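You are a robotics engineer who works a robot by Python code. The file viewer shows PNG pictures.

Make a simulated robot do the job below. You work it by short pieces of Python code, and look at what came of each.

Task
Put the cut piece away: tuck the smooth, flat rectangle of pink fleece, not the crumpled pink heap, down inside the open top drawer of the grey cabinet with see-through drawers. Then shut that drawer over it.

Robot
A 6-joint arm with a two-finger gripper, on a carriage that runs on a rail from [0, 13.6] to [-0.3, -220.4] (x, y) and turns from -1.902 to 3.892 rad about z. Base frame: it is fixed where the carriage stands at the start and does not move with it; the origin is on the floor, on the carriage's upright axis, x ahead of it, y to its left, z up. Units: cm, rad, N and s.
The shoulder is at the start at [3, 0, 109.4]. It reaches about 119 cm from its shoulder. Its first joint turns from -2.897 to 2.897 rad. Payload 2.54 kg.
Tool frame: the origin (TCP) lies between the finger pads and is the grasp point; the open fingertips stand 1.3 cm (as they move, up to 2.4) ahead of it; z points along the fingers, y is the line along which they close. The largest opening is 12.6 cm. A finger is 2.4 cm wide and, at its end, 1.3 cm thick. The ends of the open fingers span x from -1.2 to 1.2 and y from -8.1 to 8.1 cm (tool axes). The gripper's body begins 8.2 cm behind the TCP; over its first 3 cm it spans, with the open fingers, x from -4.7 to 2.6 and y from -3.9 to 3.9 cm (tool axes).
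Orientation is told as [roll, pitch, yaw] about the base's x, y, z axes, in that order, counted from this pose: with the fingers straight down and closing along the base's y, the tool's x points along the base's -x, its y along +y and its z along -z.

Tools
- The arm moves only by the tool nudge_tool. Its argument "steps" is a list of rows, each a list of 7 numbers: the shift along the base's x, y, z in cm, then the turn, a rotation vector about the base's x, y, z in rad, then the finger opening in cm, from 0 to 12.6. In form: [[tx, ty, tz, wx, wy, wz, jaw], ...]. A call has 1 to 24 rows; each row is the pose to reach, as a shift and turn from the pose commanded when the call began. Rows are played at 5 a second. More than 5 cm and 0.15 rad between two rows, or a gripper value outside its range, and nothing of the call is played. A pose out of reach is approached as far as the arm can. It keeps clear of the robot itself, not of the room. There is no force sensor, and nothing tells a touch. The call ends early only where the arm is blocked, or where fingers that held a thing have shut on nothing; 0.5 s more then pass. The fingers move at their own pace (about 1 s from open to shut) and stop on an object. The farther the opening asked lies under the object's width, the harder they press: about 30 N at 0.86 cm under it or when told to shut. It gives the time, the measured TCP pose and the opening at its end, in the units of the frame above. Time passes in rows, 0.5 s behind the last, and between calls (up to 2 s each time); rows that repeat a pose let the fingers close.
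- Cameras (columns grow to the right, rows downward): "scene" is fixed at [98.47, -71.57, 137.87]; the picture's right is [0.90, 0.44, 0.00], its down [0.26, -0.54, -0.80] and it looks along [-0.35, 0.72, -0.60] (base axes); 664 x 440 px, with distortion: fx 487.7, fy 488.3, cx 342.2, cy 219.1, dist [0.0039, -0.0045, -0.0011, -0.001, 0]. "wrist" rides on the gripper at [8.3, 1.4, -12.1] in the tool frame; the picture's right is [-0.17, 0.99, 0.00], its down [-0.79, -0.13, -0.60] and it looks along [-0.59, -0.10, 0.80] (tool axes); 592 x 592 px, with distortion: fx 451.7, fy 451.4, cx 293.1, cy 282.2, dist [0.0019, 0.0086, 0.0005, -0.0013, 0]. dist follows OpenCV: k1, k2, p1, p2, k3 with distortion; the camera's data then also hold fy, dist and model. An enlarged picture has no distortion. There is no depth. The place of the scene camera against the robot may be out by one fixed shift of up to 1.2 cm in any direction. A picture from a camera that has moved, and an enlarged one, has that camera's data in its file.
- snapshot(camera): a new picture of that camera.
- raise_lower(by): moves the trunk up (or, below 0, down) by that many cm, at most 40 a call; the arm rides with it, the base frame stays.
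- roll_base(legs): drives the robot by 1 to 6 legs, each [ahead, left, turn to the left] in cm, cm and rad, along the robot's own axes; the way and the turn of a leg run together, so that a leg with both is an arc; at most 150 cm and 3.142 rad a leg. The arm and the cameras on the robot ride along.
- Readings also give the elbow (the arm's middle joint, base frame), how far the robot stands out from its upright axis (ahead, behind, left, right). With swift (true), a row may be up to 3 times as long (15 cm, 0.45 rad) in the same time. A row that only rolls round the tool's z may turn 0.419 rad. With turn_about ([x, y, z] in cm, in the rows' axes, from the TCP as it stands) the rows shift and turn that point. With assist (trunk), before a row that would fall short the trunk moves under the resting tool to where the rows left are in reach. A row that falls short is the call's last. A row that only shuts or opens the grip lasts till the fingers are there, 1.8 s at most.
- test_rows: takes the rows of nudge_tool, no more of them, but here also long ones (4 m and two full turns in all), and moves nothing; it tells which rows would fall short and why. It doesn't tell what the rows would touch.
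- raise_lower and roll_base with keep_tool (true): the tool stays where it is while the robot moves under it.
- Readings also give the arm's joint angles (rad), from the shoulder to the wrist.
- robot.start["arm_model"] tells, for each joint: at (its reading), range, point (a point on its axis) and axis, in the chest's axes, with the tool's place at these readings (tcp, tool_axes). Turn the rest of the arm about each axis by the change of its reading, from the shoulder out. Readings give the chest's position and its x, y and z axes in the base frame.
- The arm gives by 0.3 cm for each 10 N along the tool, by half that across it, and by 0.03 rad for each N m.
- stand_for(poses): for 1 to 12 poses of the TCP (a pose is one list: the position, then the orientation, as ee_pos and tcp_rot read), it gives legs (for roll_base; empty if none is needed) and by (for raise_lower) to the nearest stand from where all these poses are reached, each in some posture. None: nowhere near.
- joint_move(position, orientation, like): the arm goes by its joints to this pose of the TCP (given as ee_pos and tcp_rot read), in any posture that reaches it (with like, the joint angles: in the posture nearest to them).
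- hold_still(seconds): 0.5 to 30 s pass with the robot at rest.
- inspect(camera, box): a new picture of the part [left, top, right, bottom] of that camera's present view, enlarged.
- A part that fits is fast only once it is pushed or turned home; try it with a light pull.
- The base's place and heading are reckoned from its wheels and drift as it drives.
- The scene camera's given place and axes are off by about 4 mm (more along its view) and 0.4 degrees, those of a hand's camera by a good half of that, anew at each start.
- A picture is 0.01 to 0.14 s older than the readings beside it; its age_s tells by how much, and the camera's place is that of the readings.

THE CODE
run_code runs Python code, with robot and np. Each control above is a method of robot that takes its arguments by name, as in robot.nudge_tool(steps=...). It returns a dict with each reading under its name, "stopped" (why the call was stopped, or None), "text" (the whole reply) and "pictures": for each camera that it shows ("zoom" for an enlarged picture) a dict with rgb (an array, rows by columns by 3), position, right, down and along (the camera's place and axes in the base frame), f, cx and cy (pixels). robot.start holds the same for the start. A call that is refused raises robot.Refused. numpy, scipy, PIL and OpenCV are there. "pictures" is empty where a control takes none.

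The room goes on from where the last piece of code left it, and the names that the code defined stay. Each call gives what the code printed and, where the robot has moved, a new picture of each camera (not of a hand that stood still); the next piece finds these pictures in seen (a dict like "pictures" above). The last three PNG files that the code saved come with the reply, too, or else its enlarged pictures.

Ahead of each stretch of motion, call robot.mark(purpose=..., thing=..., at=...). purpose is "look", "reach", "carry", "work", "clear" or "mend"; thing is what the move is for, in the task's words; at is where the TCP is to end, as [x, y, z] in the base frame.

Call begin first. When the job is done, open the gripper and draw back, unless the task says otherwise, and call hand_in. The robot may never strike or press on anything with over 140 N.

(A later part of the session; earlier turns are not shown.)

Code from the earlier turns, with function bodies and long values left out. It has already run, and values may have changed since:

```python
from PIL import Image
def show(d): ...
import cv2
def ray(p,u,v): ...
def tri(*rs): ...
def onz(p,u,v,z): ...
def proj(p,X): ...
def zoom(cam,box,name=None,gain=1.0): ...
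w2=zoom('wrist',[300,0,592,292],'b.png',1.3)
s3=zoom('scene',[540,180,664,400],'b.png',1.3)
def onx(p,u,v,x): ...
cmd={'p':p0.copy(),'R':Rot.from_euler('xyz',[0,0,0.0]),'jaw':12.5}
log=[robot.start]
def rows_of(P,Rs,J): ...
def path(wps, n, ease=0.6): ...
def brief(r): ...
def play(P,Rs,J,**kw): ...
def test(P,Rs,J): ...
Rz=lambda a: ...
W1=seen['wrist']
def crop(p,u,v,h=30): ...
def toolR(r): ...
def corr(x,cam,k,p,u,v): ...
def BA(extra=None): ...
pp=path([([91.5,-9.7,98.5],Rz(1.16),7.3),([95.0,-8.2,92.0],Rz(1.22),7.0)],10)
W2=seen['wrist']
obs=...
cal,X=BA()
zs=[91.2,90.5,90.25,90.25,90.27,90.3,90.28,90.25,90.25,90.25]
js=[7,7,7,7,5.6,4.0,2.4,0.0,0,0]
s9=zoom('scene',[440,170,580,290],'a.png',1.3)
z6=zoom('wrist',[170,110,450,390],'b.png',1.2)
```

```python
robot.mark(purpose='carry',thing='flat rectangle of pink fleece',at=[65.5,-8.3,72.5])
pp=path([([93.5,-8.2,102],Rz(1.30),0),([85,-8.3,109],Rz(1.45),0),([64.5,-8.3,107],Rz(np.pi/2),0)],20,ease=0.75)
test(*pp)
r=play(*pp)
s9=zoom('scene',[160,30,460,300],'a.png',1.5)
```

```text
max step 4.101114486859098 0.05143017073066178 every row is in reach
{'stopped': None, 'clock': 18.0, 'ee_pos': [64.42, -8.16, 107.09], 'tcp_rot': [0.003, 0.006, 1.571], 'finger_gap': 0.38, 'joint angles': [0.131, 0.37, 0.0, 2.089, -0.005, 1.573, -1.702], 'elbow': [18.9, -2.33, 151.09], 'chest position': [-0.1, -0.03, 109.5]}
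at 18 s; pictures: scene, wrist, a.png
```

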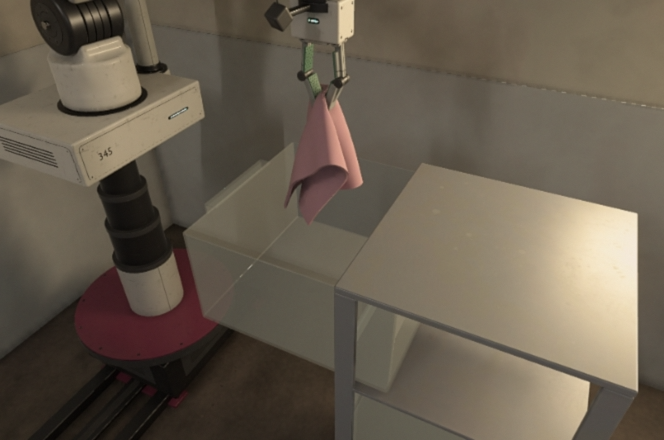

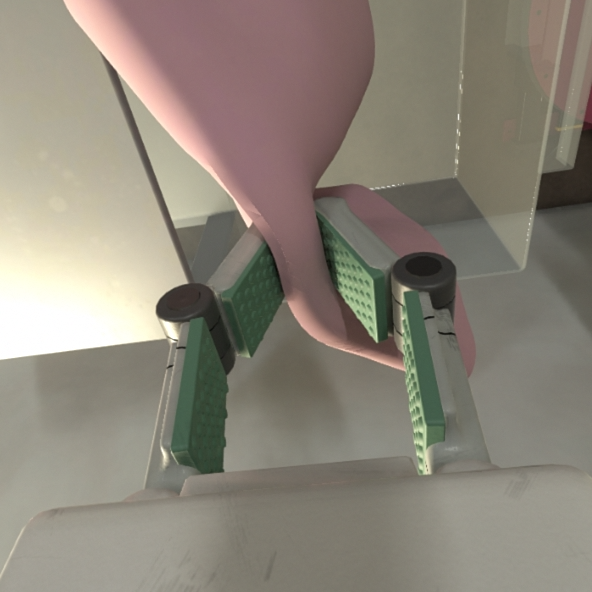

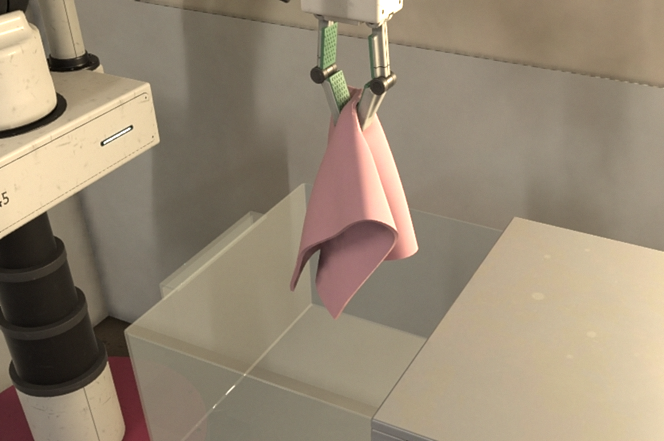

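```python
pp=path([([58.5,-8.3,88],Rz(np.pi/2),0),([61,-8.3,79],Rz(np.pi/2),0),([66,-8.3,72.5],Rz(np.pi/2),0)],18,ease=0.7)
test(*pp)
t=robot.test_rows(steps=rows_of(*pp))['text']
if t.startswith('every row'):
    r=play(*pp)
    s9=zoom('scene',[160,130,460,400],'a.png',1.6)
```

```text
max step 3.4276361721294717 0.0 every row is in reach
{'stopped': None, 'clock': 23.2, 'ee_pos': [66.01, -8.23, 72.73], 'tcp_rot': [-0.005, 0.002, 1.57], 'finger_gap': 0.38, 'joint angles': [0.131, 0.983, 0.0, 2.737, 0.0, 1.567, -1.7], 'elbow': [39.95, -4.65, 134.35], 'chest position': [-0.08, -0.03, 109.5]}
at 23 s; pictures: scene, wrist, a.png
```

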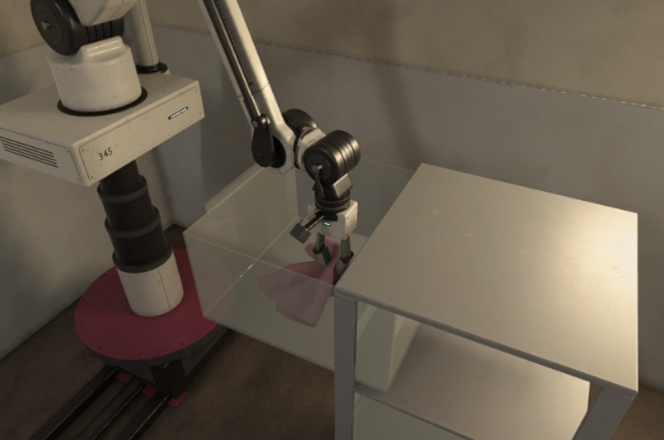

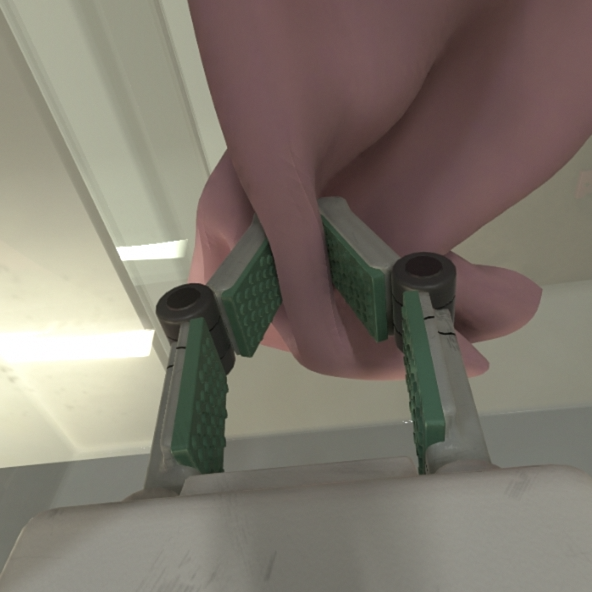

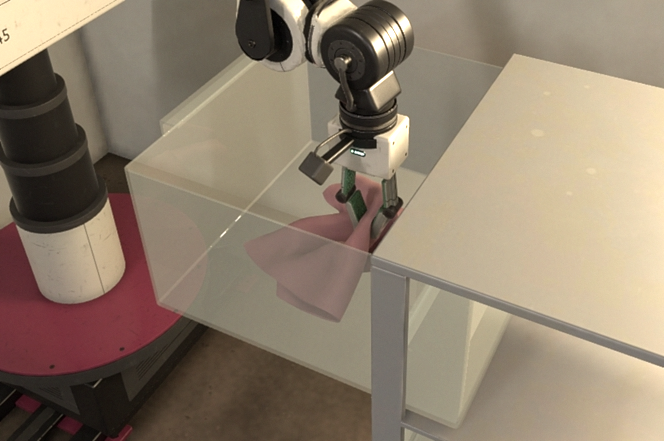

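```python
for tgt in ([42,-8.3,85],[41.5,-8.3,85.5],[42,-8.3,86],[42,-8.3,92],[45,-8.3,85],[73,-8.3,85]):
    print(tgt,robot.test_rows(steps=rows_of([[65,-8.3,96],[44,-8.3,96],tgt],[Rz(1.57),Rz(0),Rz(0)],[6]*3))['text'])
def cplane(cam,k,p,u,v,ax,val):
    o,d=corr(cal,cam,k,p,u,v); return o+d*(val-o[ax])/d[ax]
Image.fromarray(np.clip(cv2.resize(W1['rgb'][0:200,260:500],None,fx=4,fy=4,interpolation=cv2.INTER_CUBIC)*1.7,0,255).astype(np.uint8)).save('a.png')
s10=zoom('scene',[310,330,450,440],'b.png',2.0)
Image.fromarray(np.clip(cv2.resize(w2['rgb'][380:580,40:300],None,fx=4,fy=4,interpolation=cv2.INTER_CUBIC)*1.6,0,255).astype(np.uint8)).save('c.png')
```

```text
[42, -8.3, 85] every row is in reach
[41.5, -8.3, 85.5] every row is in reach
[42, -8.3, 86] every row is in reach
[42, -8.3, 92] every row is in reach
[45, -8.3, 85] every row is in reach
[73, -8.3, 85] every row is in reach
at 23 s; pictures: scene, wrist, a.png, b.png, c.png
```

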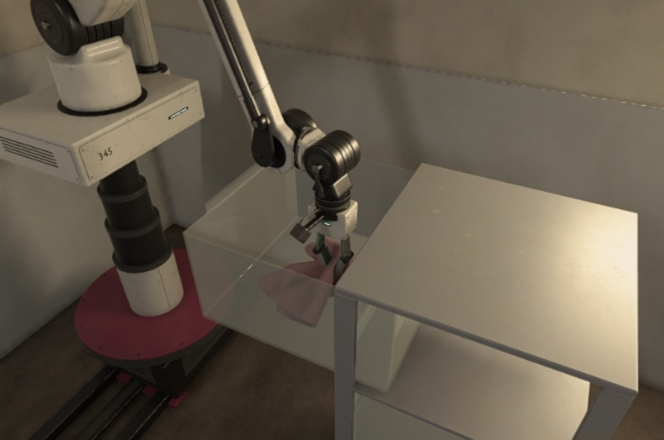

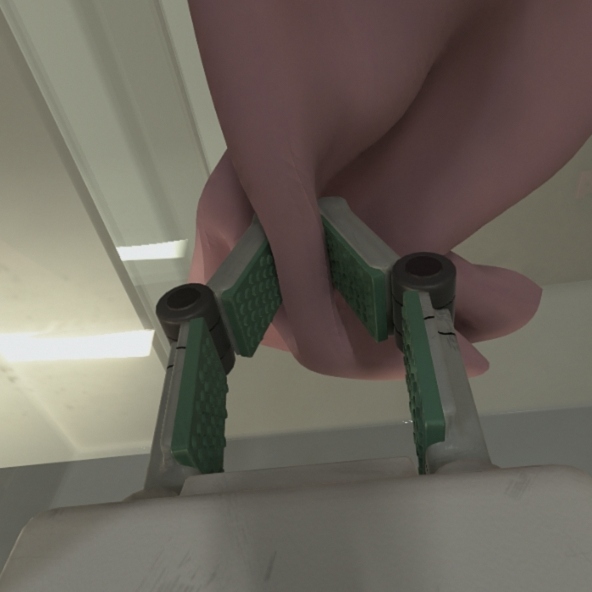

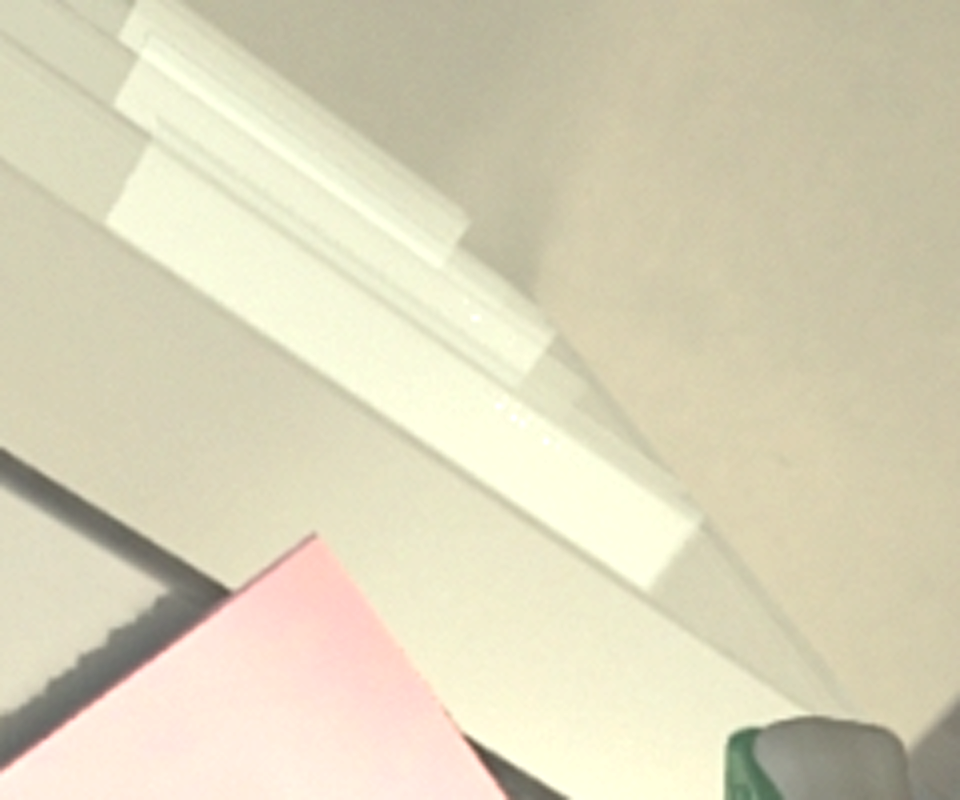

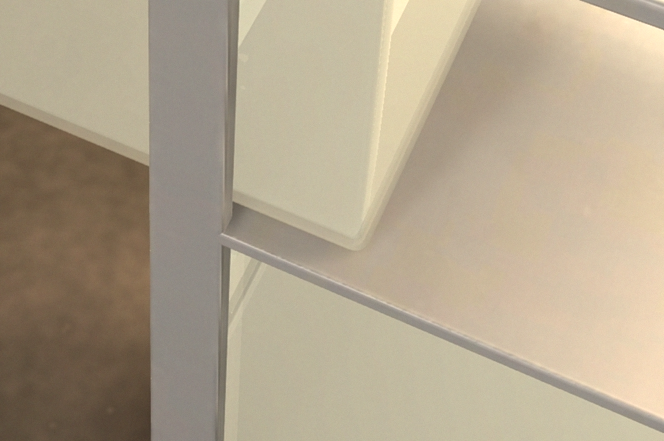

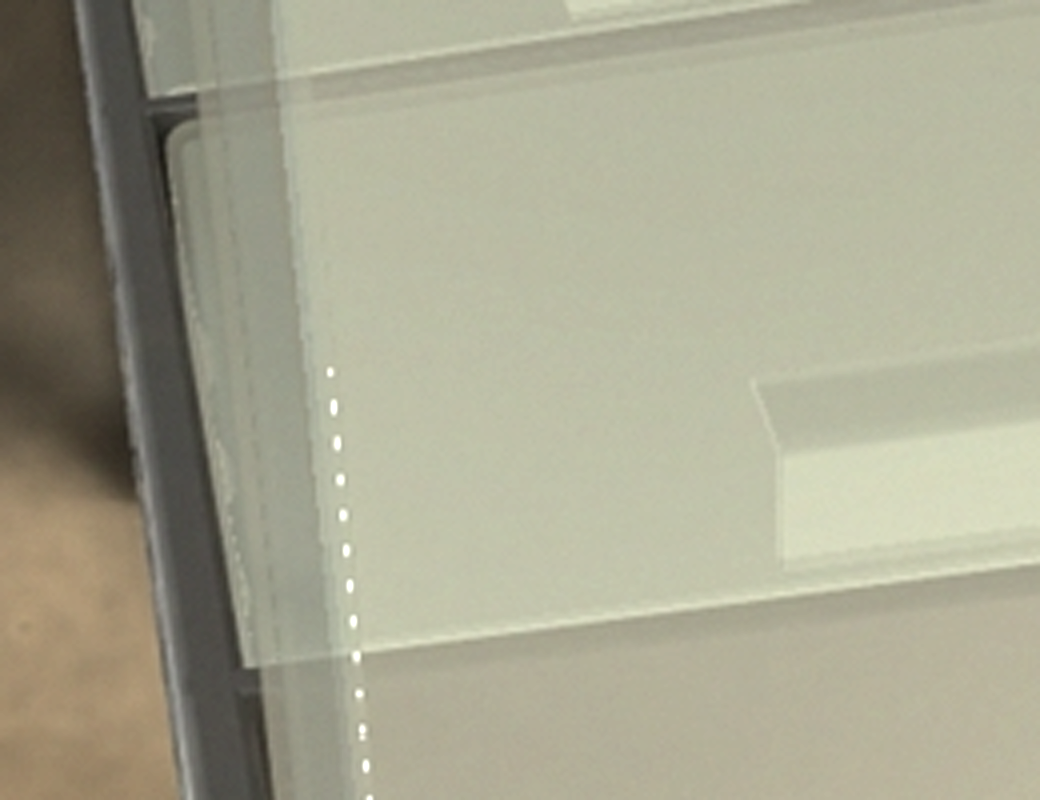

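```python
print('handle2 outer',tri(corr(cal,'w',0,w2,234.6,491.6),corr(cal,'w',1,W1,292.1,44.1)))
print('handle2 inner',tri(corr(cal,'w',0,w2,235.1,521.1),corr(cal,'w',1,W1,286.1,54.6)))
print('lip bottom',tri(corr(cal,'w',0,w2,227.8,475),corr(cal,'w',1,W1,299,29)))
print('drawer back',cplane('s',0,s10,362,251,1,-26.1))
robot.mark(purpose='clear',thing='flat rectangle of pink fleece',at=[61,-8.3,93])
h=cmd['p'].copy()
P,Rs,J=path([([65.5,-8.3,84],Rz(np.pi/2),6),([61,-8.3,93],Rz(1.3),6)],9,ease=0.6)
P=np.vstack([h,P]);Rs=[cmd['R']]+Rs;J=[6.0]*len(Rs)
test(P,Rs,J)
r=play(P,Rs,J)
s9=zoom('scene',[160,130,460,400],'a.png',1.6)
```

```text
handle2 outer (array([ 74.85, -17.03,  62.11]), [0.1750920822090418, 0.17509208220904396])
handle2 inner (array([ 75.73, -17.35,  64.36]), [0.043908728795713475, 0.04390872879570657])
lip bottom (array([ 73.33, -17.32,  62.21]), [0.000616578874807041, 0.0006165788747979607])
drawer back [ 84.66 -26.1   65.96]
max step 3.6333802898667784 0.09355981195071471 every row is in reach
{'stopped': None, 'clock': 26.3, 'ee_pos': [60.96, -8.33, 92.93], 'tcp_rot': [-0.002, 0.0, 1.303], 'finger_gap': 5.87, 'joint angles': [0.141, 0.517, 0.0, 2.449, -0.002, 1.569, -1.445], 'elbow': [25.25, -3.09, 148.03], 'chest position': [-0.08, -0.03, 109.5]}
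at 26 s; pictures: scene, wrist, a.png
```

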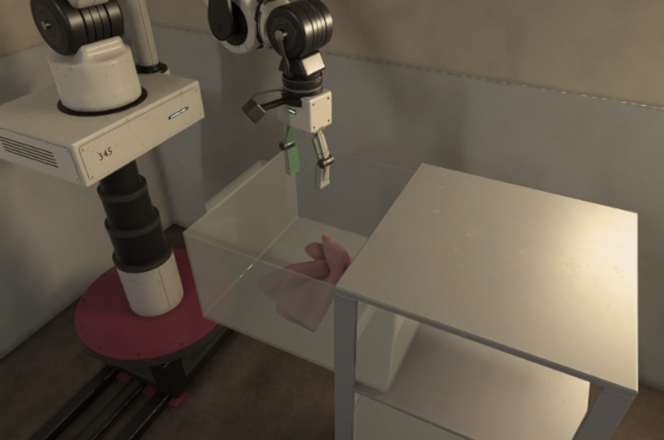

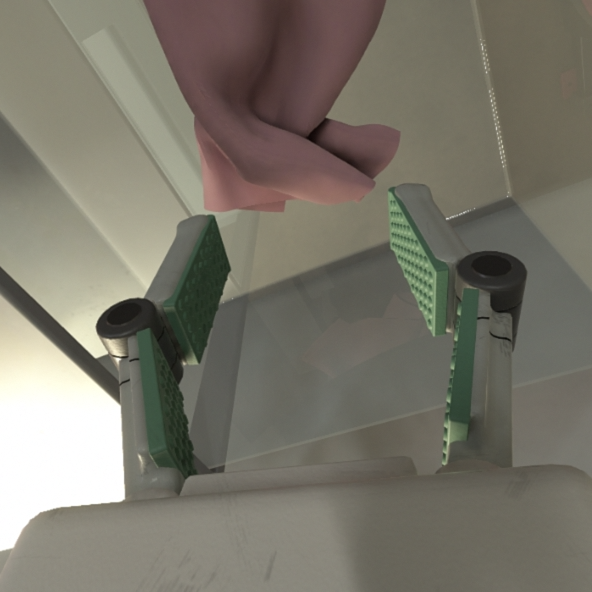

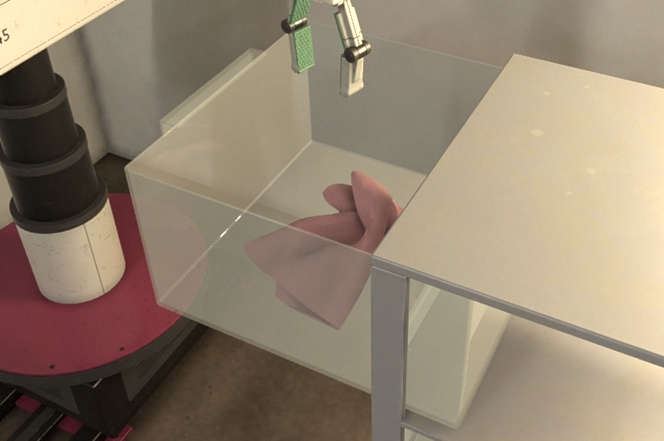

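```python
poses=[(np.array(r['ee_pos']),toolR(r)) for r in log];k=len(log)-1
print('fleece peak',tri(corr(cal,'s',k,s9,353,171),corr(cal,'w',k,seen['wrist'],375,183)))
robot.mark(purpose='reach',thing='top drawer',at=[42,-8.3,85])
pp=path([([47,-8.3,93],Rz(0.3),6),([42.2,-8.3,90.5],Rz(0.0),6),([42,-8.3,85],Rz(0),6)],15,ease=0.45)
test(*pp)
print(np.c_[pp[0],[R.as_rotvec()[2] for R in pp[1]]])
t=robot.test_rows(steps=rows_of(*pp))['text']
if t.startswith('every row'):
    r=play(*pp)
    s9=zoom('scene',[130,80,330,260],'a.png',1.6)
```

```text
fleece peak (array([58.33,  1.21, 70.2 ]), [0.21659918573169668, 0.21659918573170253])
max step 2.3766702942935383 0.1413065782941458 would fall short: row 15 (row 15: joint 3 at its end (1 is at the shoulder); short by 0.3 cm and 0.0 rad; the last pose is in reach with the trunk moved by -5.0 cm; with assist the robot looks for a place from which the rows are in reach)
[[60.31 -8.3  93.    1.25]
 [59.51 -8.3  93.    1.18]
 [58.52 -8.3  93.    1.11]
 [57.28 -8.3  93.    1.01]
 [55.76 -8.3  93.    0.9 ]
 [53.99 -8.3  93.    0.78]
 [52.01 -8.3  93.    0.64]
 [49.94 -8.3  93.    0.5 ]
 [47.89 -8.3  93.    0.36]
 [45.79 -8.3  92.84  0.23]
 [43.57 -8.3  92.    0.12]
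 [42.33 -8.3  90.89  0.03]
 [42.11 -8.3  89.46  0.  ]
 [42.03 -8.3  87.28  0.  ]
 [42.   -8.3  85.    0.  ]]
at 26 s; pictures: scene, wrist
```

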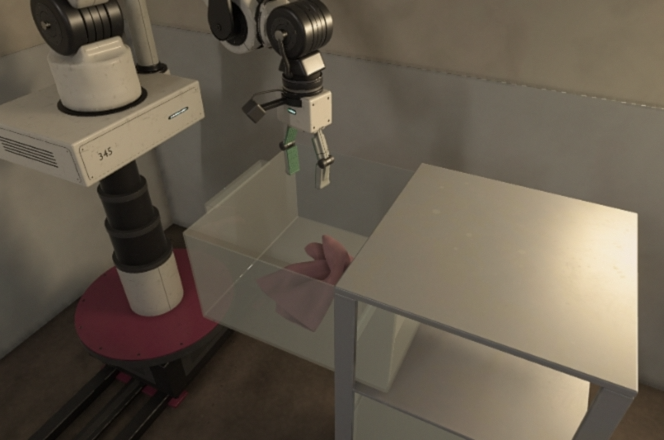

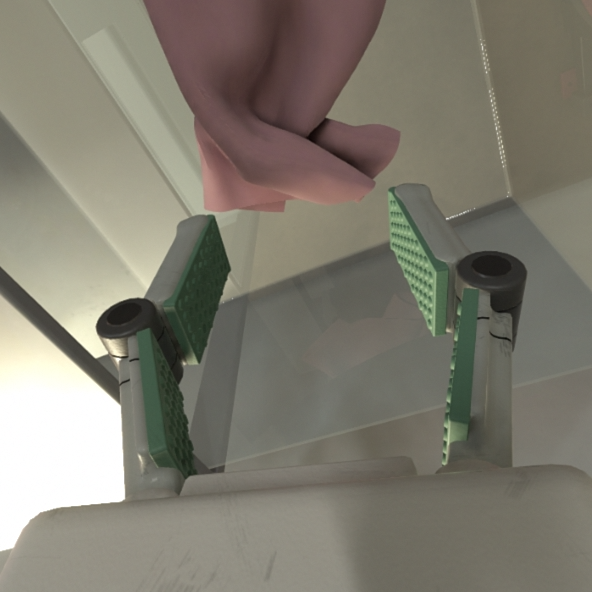

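```python
robot.mark(purpose='reach',thing='top drawer',at=[42.1,-8.3,86])
pp=path([([47,-8.3,93],Rz(0.3),6),([42.2,-8.3,90.5],Rz(0.0),6),([42.1,-8.3,86],Rz(0),6)],15,ease=0.5)
t=robot.test_rows(steps=rows_of(*pp))['text'];test(*pp)
if t.startswith('every row'):
    r=play(*pp)
    s9=zoom('scene',[130,80,330,260],'a.png',1.6)
```

```text
max step 2.371759110334929 0.14315439019879012 every row is in reach
{'stopped': None, 'clock': 29.9, 'ee_pos': [42.05, -8.27, 85.92], 'tcp_rot': [-0.002, -0.006, 0.001], 'finger_gap': 5.87, 'joint angles': [0.208, 0.459, 0.0, 2.896, -0.002, 1.566, -0.209], 'elbow': [22.59, -4.12, 149.52], 'chest position': [-0.08, -0.03, 109.5]}
at 30 s; pictures: scene, wrist, a.png
```

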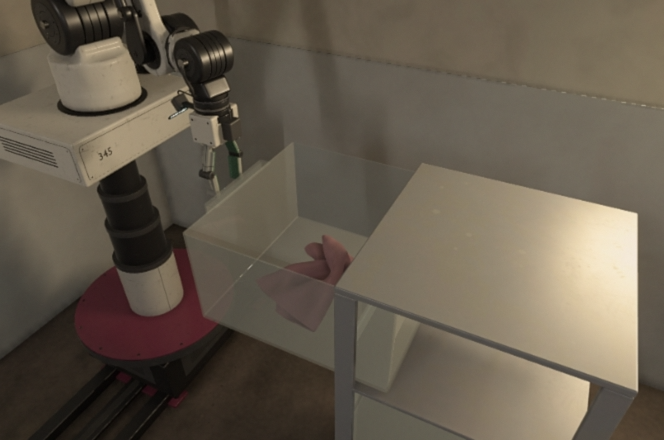

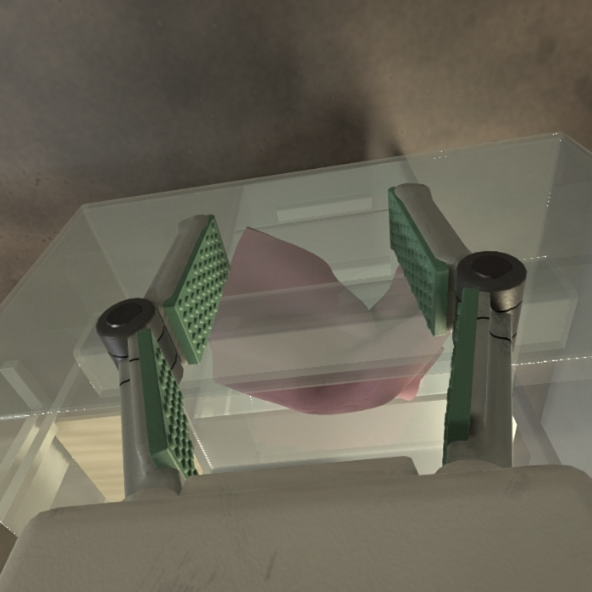

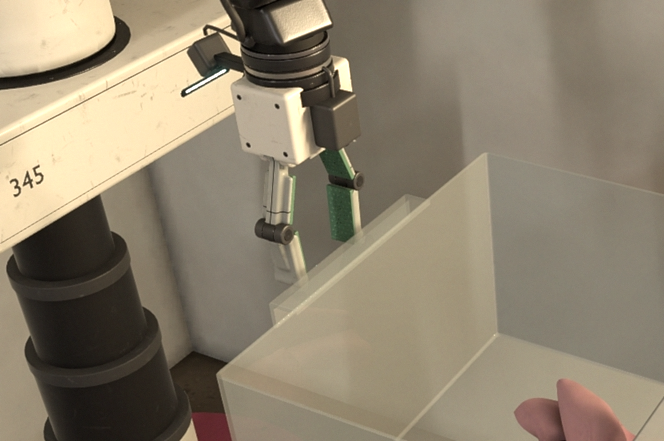

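```python
robot.mark(purpose='work',thing='top drawer',at=[72.4,-8.3,85.6])
pp=path([([43.4,-8.3,85.6],Rz(0),6),([71.2,-8.3,85.6],Rz(0),6)],22,ease=0.7)
t=robot.test_rows(steps=rows_of(*pp))['text'];test(*pp)
if t.startswith('every row'):
    r=play(*pp)
    s9=zoom('scene',[290,150,480,320],'a.png',1.7)
    s11=zoom('scene',[480,320,664,440],'b.png',1.7)
```

```text
max step 2.2360906427014697 0.0 every row is in reach
{'stopped': None, 'clock': 34.8, 'ee_pos': [71.15, -8.26, 85.7], 'tcp_rot': [-0.001, 0.001, -0.003], 'finger_gap': 5.87, 'joint angles': [0.12, 0.796, 0.0, 2.438, -0.002, 1.571, -0.119], 'elbow': [34.63, -3.75, 140.48], 'chest position': [-0.1, -0.04, 109.5]}
at 35 s; pictures: scene, wrist, a.png, b.png
```

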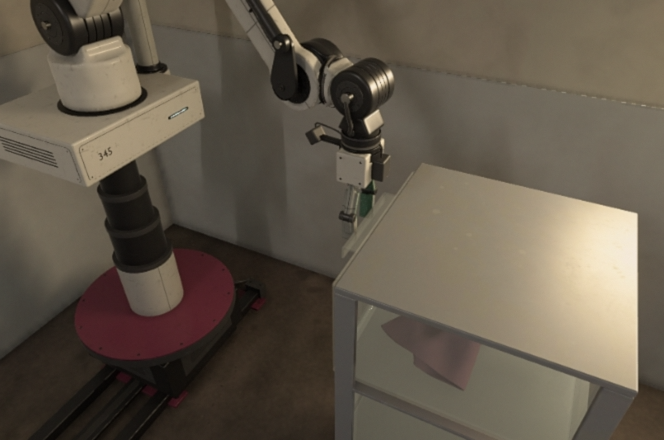

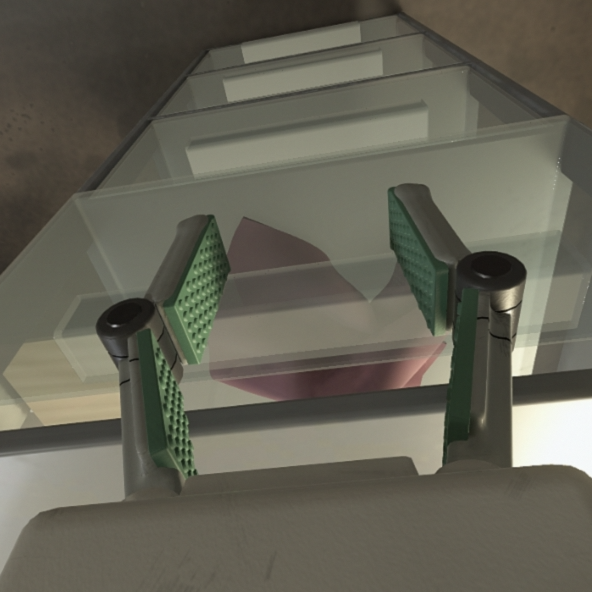

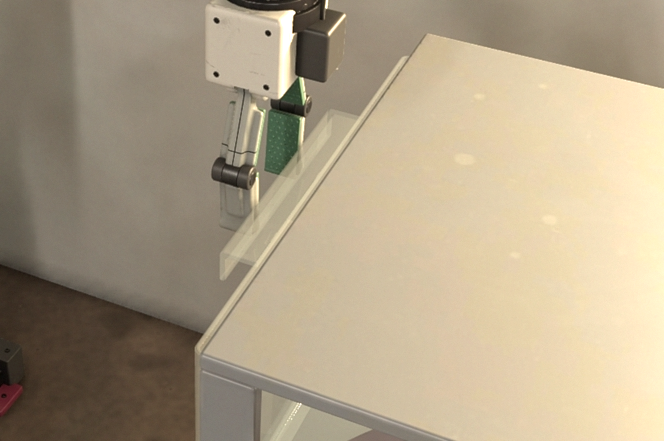

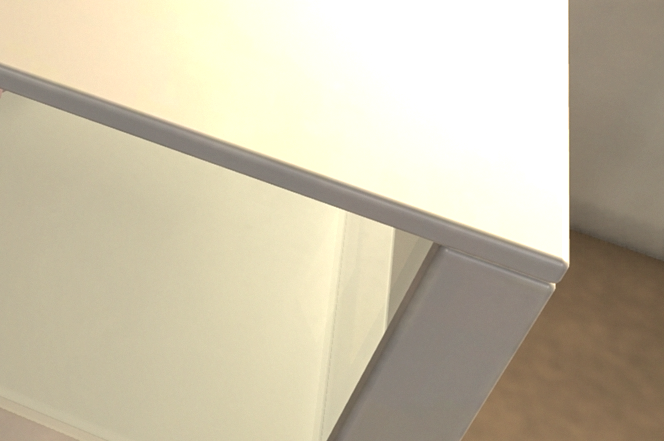

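```python
poses=[(np.array(r['ee_pos']),toolR(r)) for r in log];k=len(log)-1;Wk=seen['wrist']
print('front corners',cplane('s',k,s9,196,348,2,86.5),cplane('s',k,s9,403,57,2,86.5),'handle',cplane('s',k,s9,220,250,2,86.16),cplane('s',k,s9,330,110,2,86.16))
print('cab',cplane('s',k,s9,202,355,2,87.8),cplane('s',k,s9,427,34,2,87.8))
print('handle2 outer',tri(corr(cal,'w',0,w2,234.6,491.6),corr(cal,'w',k,Wk,186,150)))
print('handle2 inner',tri(corr(cal,'w',0,w2,235.1,521.1),corr(cal,'w',k,Wk,192,177)))
print('bottom corners',cplane('w',k,Wk,76,194,2,66.0),cplane('w',k,Wk,567,114,2,66.0))
z7=zoom('wrist',[40,90,260,260],'a.png',1.7)
z8=zoom('wrist',[0,280,180,460],'b.png',1.5)
```

```text
front corners [ 74.83 -26.14  86.5 ] [74.91  8.86 86.5 ] handle [ 72.13 -17.46  86.16] [72.44  0.13 86.16]
cab [ 75.98 -27.66  87.8 ] [76.05 10.78 87.8 ]
handle2 outer (array([ 73.63, -17.28,  64.02]), [0.06930492576603882, 0.06930492576602916])
handle2 inner (array([ 75.64, -17.36,  64.52]), [0.03098698763474989, 0.03098698763474446])
bottom corners [ 74.96 -26.01  66.  ] [74.96  9.61 66.  ]
at 35 s; pictures: a.png, b.png
```

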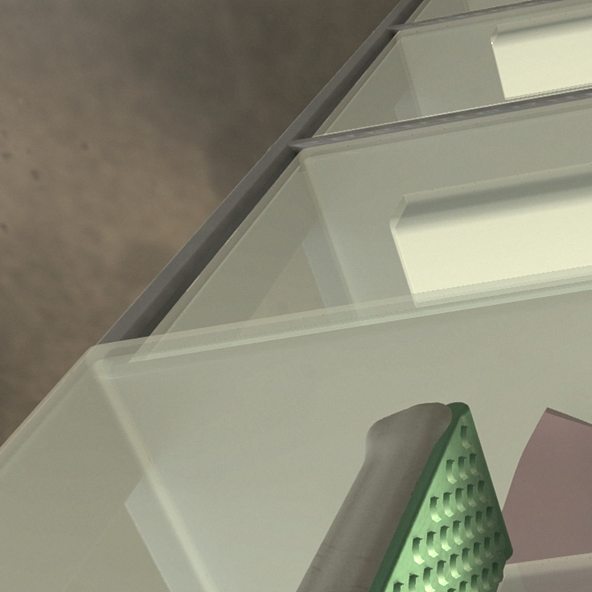

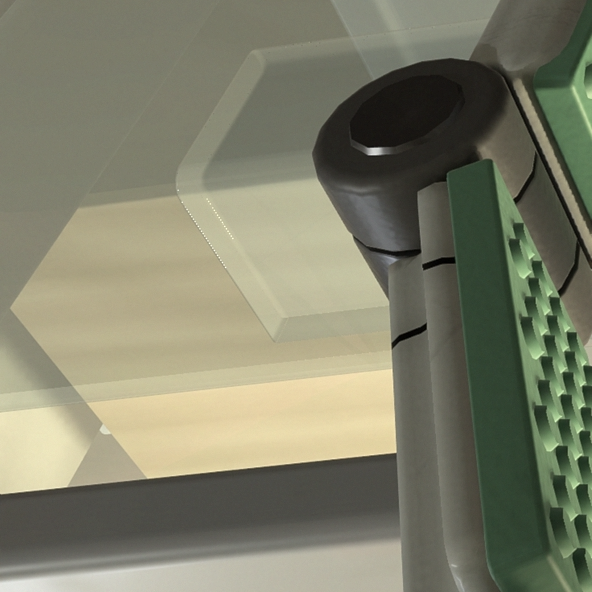

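```python
pp=path([([72.5,-8.3,85.6],Rz(0),6)],4,ease=0.4)
r=play(*pp)
s9=zoom('scene',[290,150,480,320],'a.png',1.7)
z7=zoom('wrist',[40,90,260,260],'b.png',1.7)
z8=zoom('wrist',[0,280,180,460],'c.png',1.5)
```

```text
{'stopped': None, 'clock': 35.8, 'ee_pos': [72.24, -8.3, 85.6], 'tcp_rot': [-0.001, 0.003, -0.003], 'finger_gap': 5.87, 'joint angles': [0.117, 0.815, 0.0, 2.419, -0.002, 1.573, -0.115], 'elbow': [35.22, -3.74, 140.29], 'chest position': [-0.12, 0.07, 109.55]}
at 36 s; pictures: scene, wrist, a.png, b.png, c.png
```

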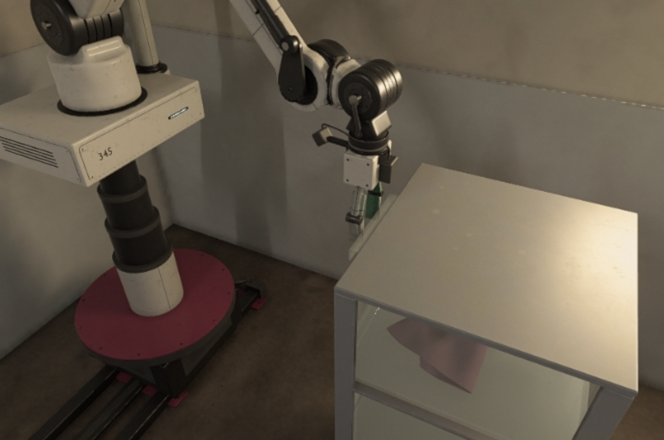

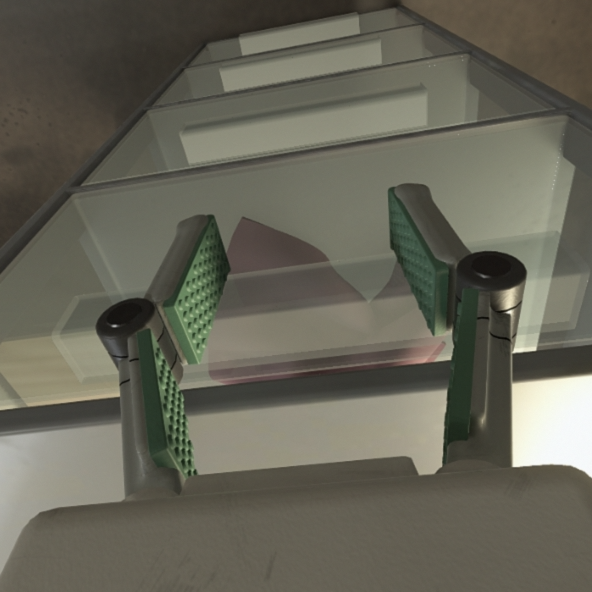

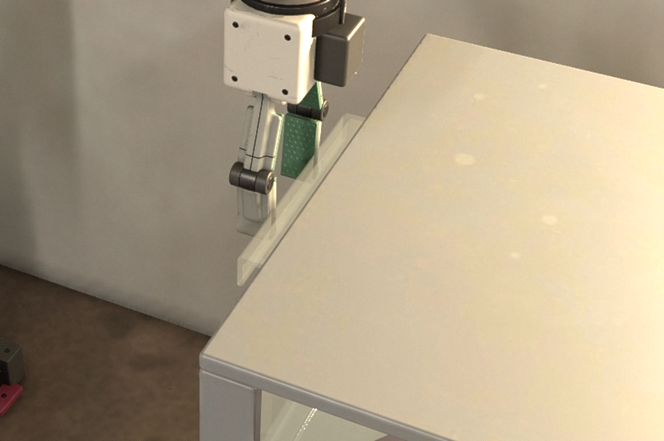

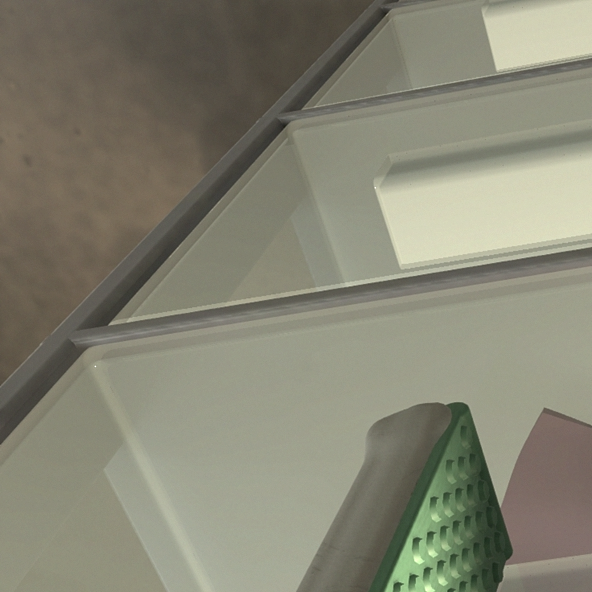

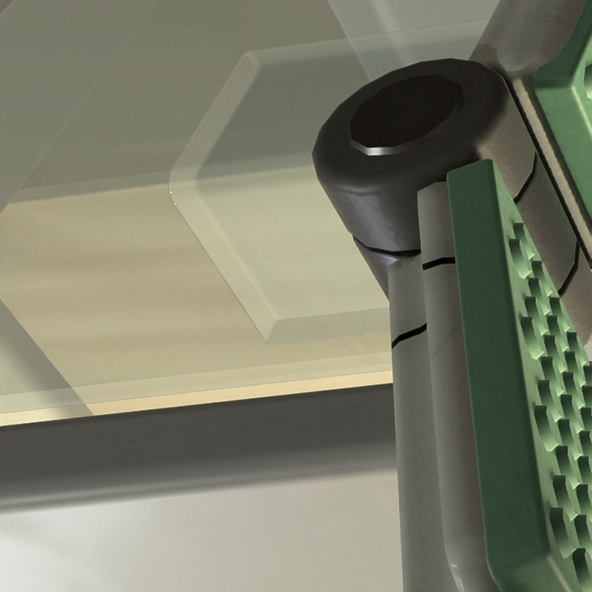

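```python
robot.mark(purpose='clear',thing='top drawer',at=[56,-8.3,97])
pp=path([([68,-8.3,86.5],Rz(0),6),([56,-8.3,97],Rz(0),12.5)],9,ease=0.6)
r=play(*pp)
s12=zoom('scene',[290,150,480,320],'a.png',1.7)
s13=zoom('scene',[320,260,600,440],'b.png',1.8)
print('change at handle',np.abs(s12['rgb'][255:290,232:255].astype(float)-s9['rgb'][255:290,232:255]).mean())
```

```text
{'stopped': None, 'clock': 38.1, 'ee_pos': [55.99, -8.08, 96.98], 'tcp_rot': [0.002, -0.002, 0.0], 'finger_gap': 12.36, 'joint angles': [0.152, 0.365, 0.0, 2.409, 0.002, 1.571, -0.152], 'elbow': [19.01, -2.27, 151.17], 'chest position': [-0.07, 0.07, 109.55]}
change at handle 0.9039337474120083
at 38 s; pictures: scene, wrist, a.png, b.png
```

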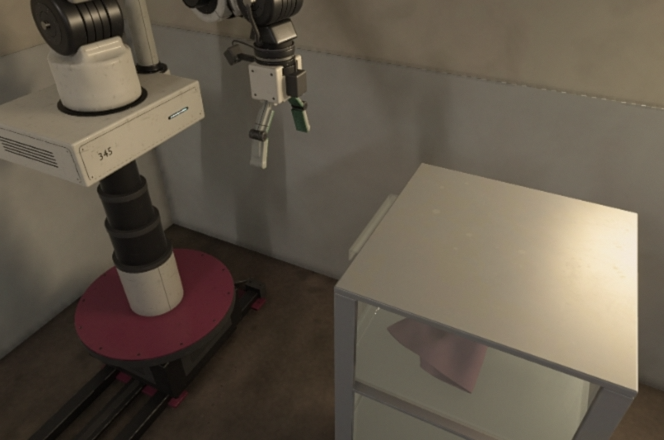

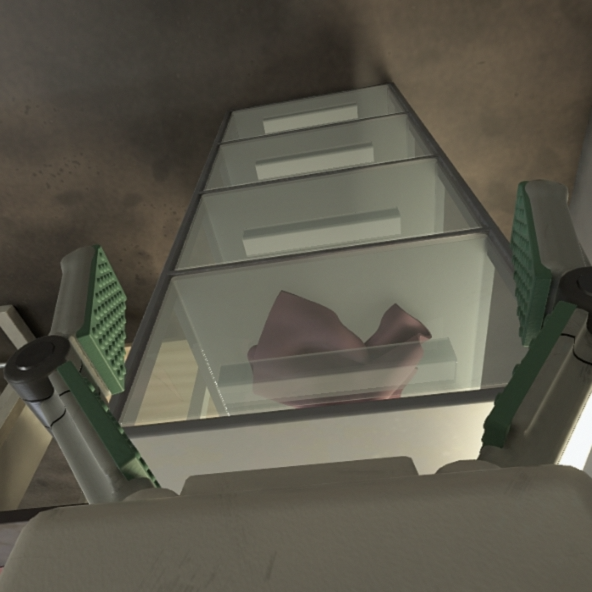

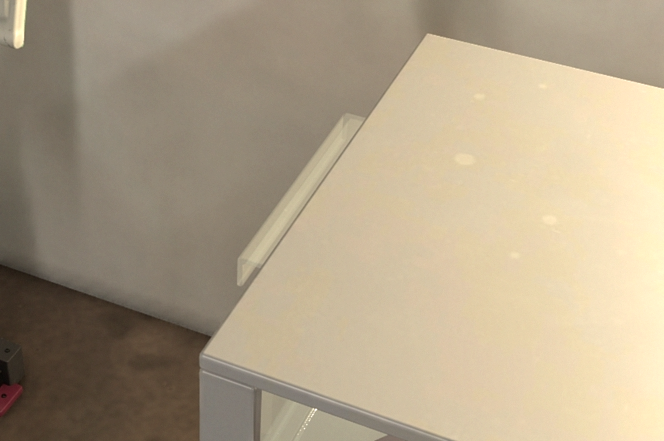

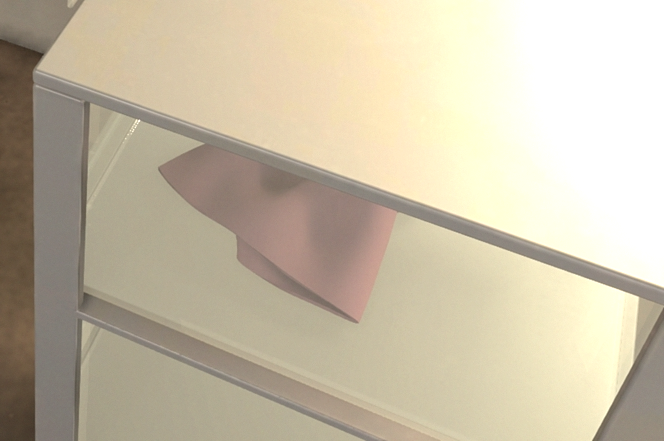

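Request:
hand_in()

```text
Handed in.
```

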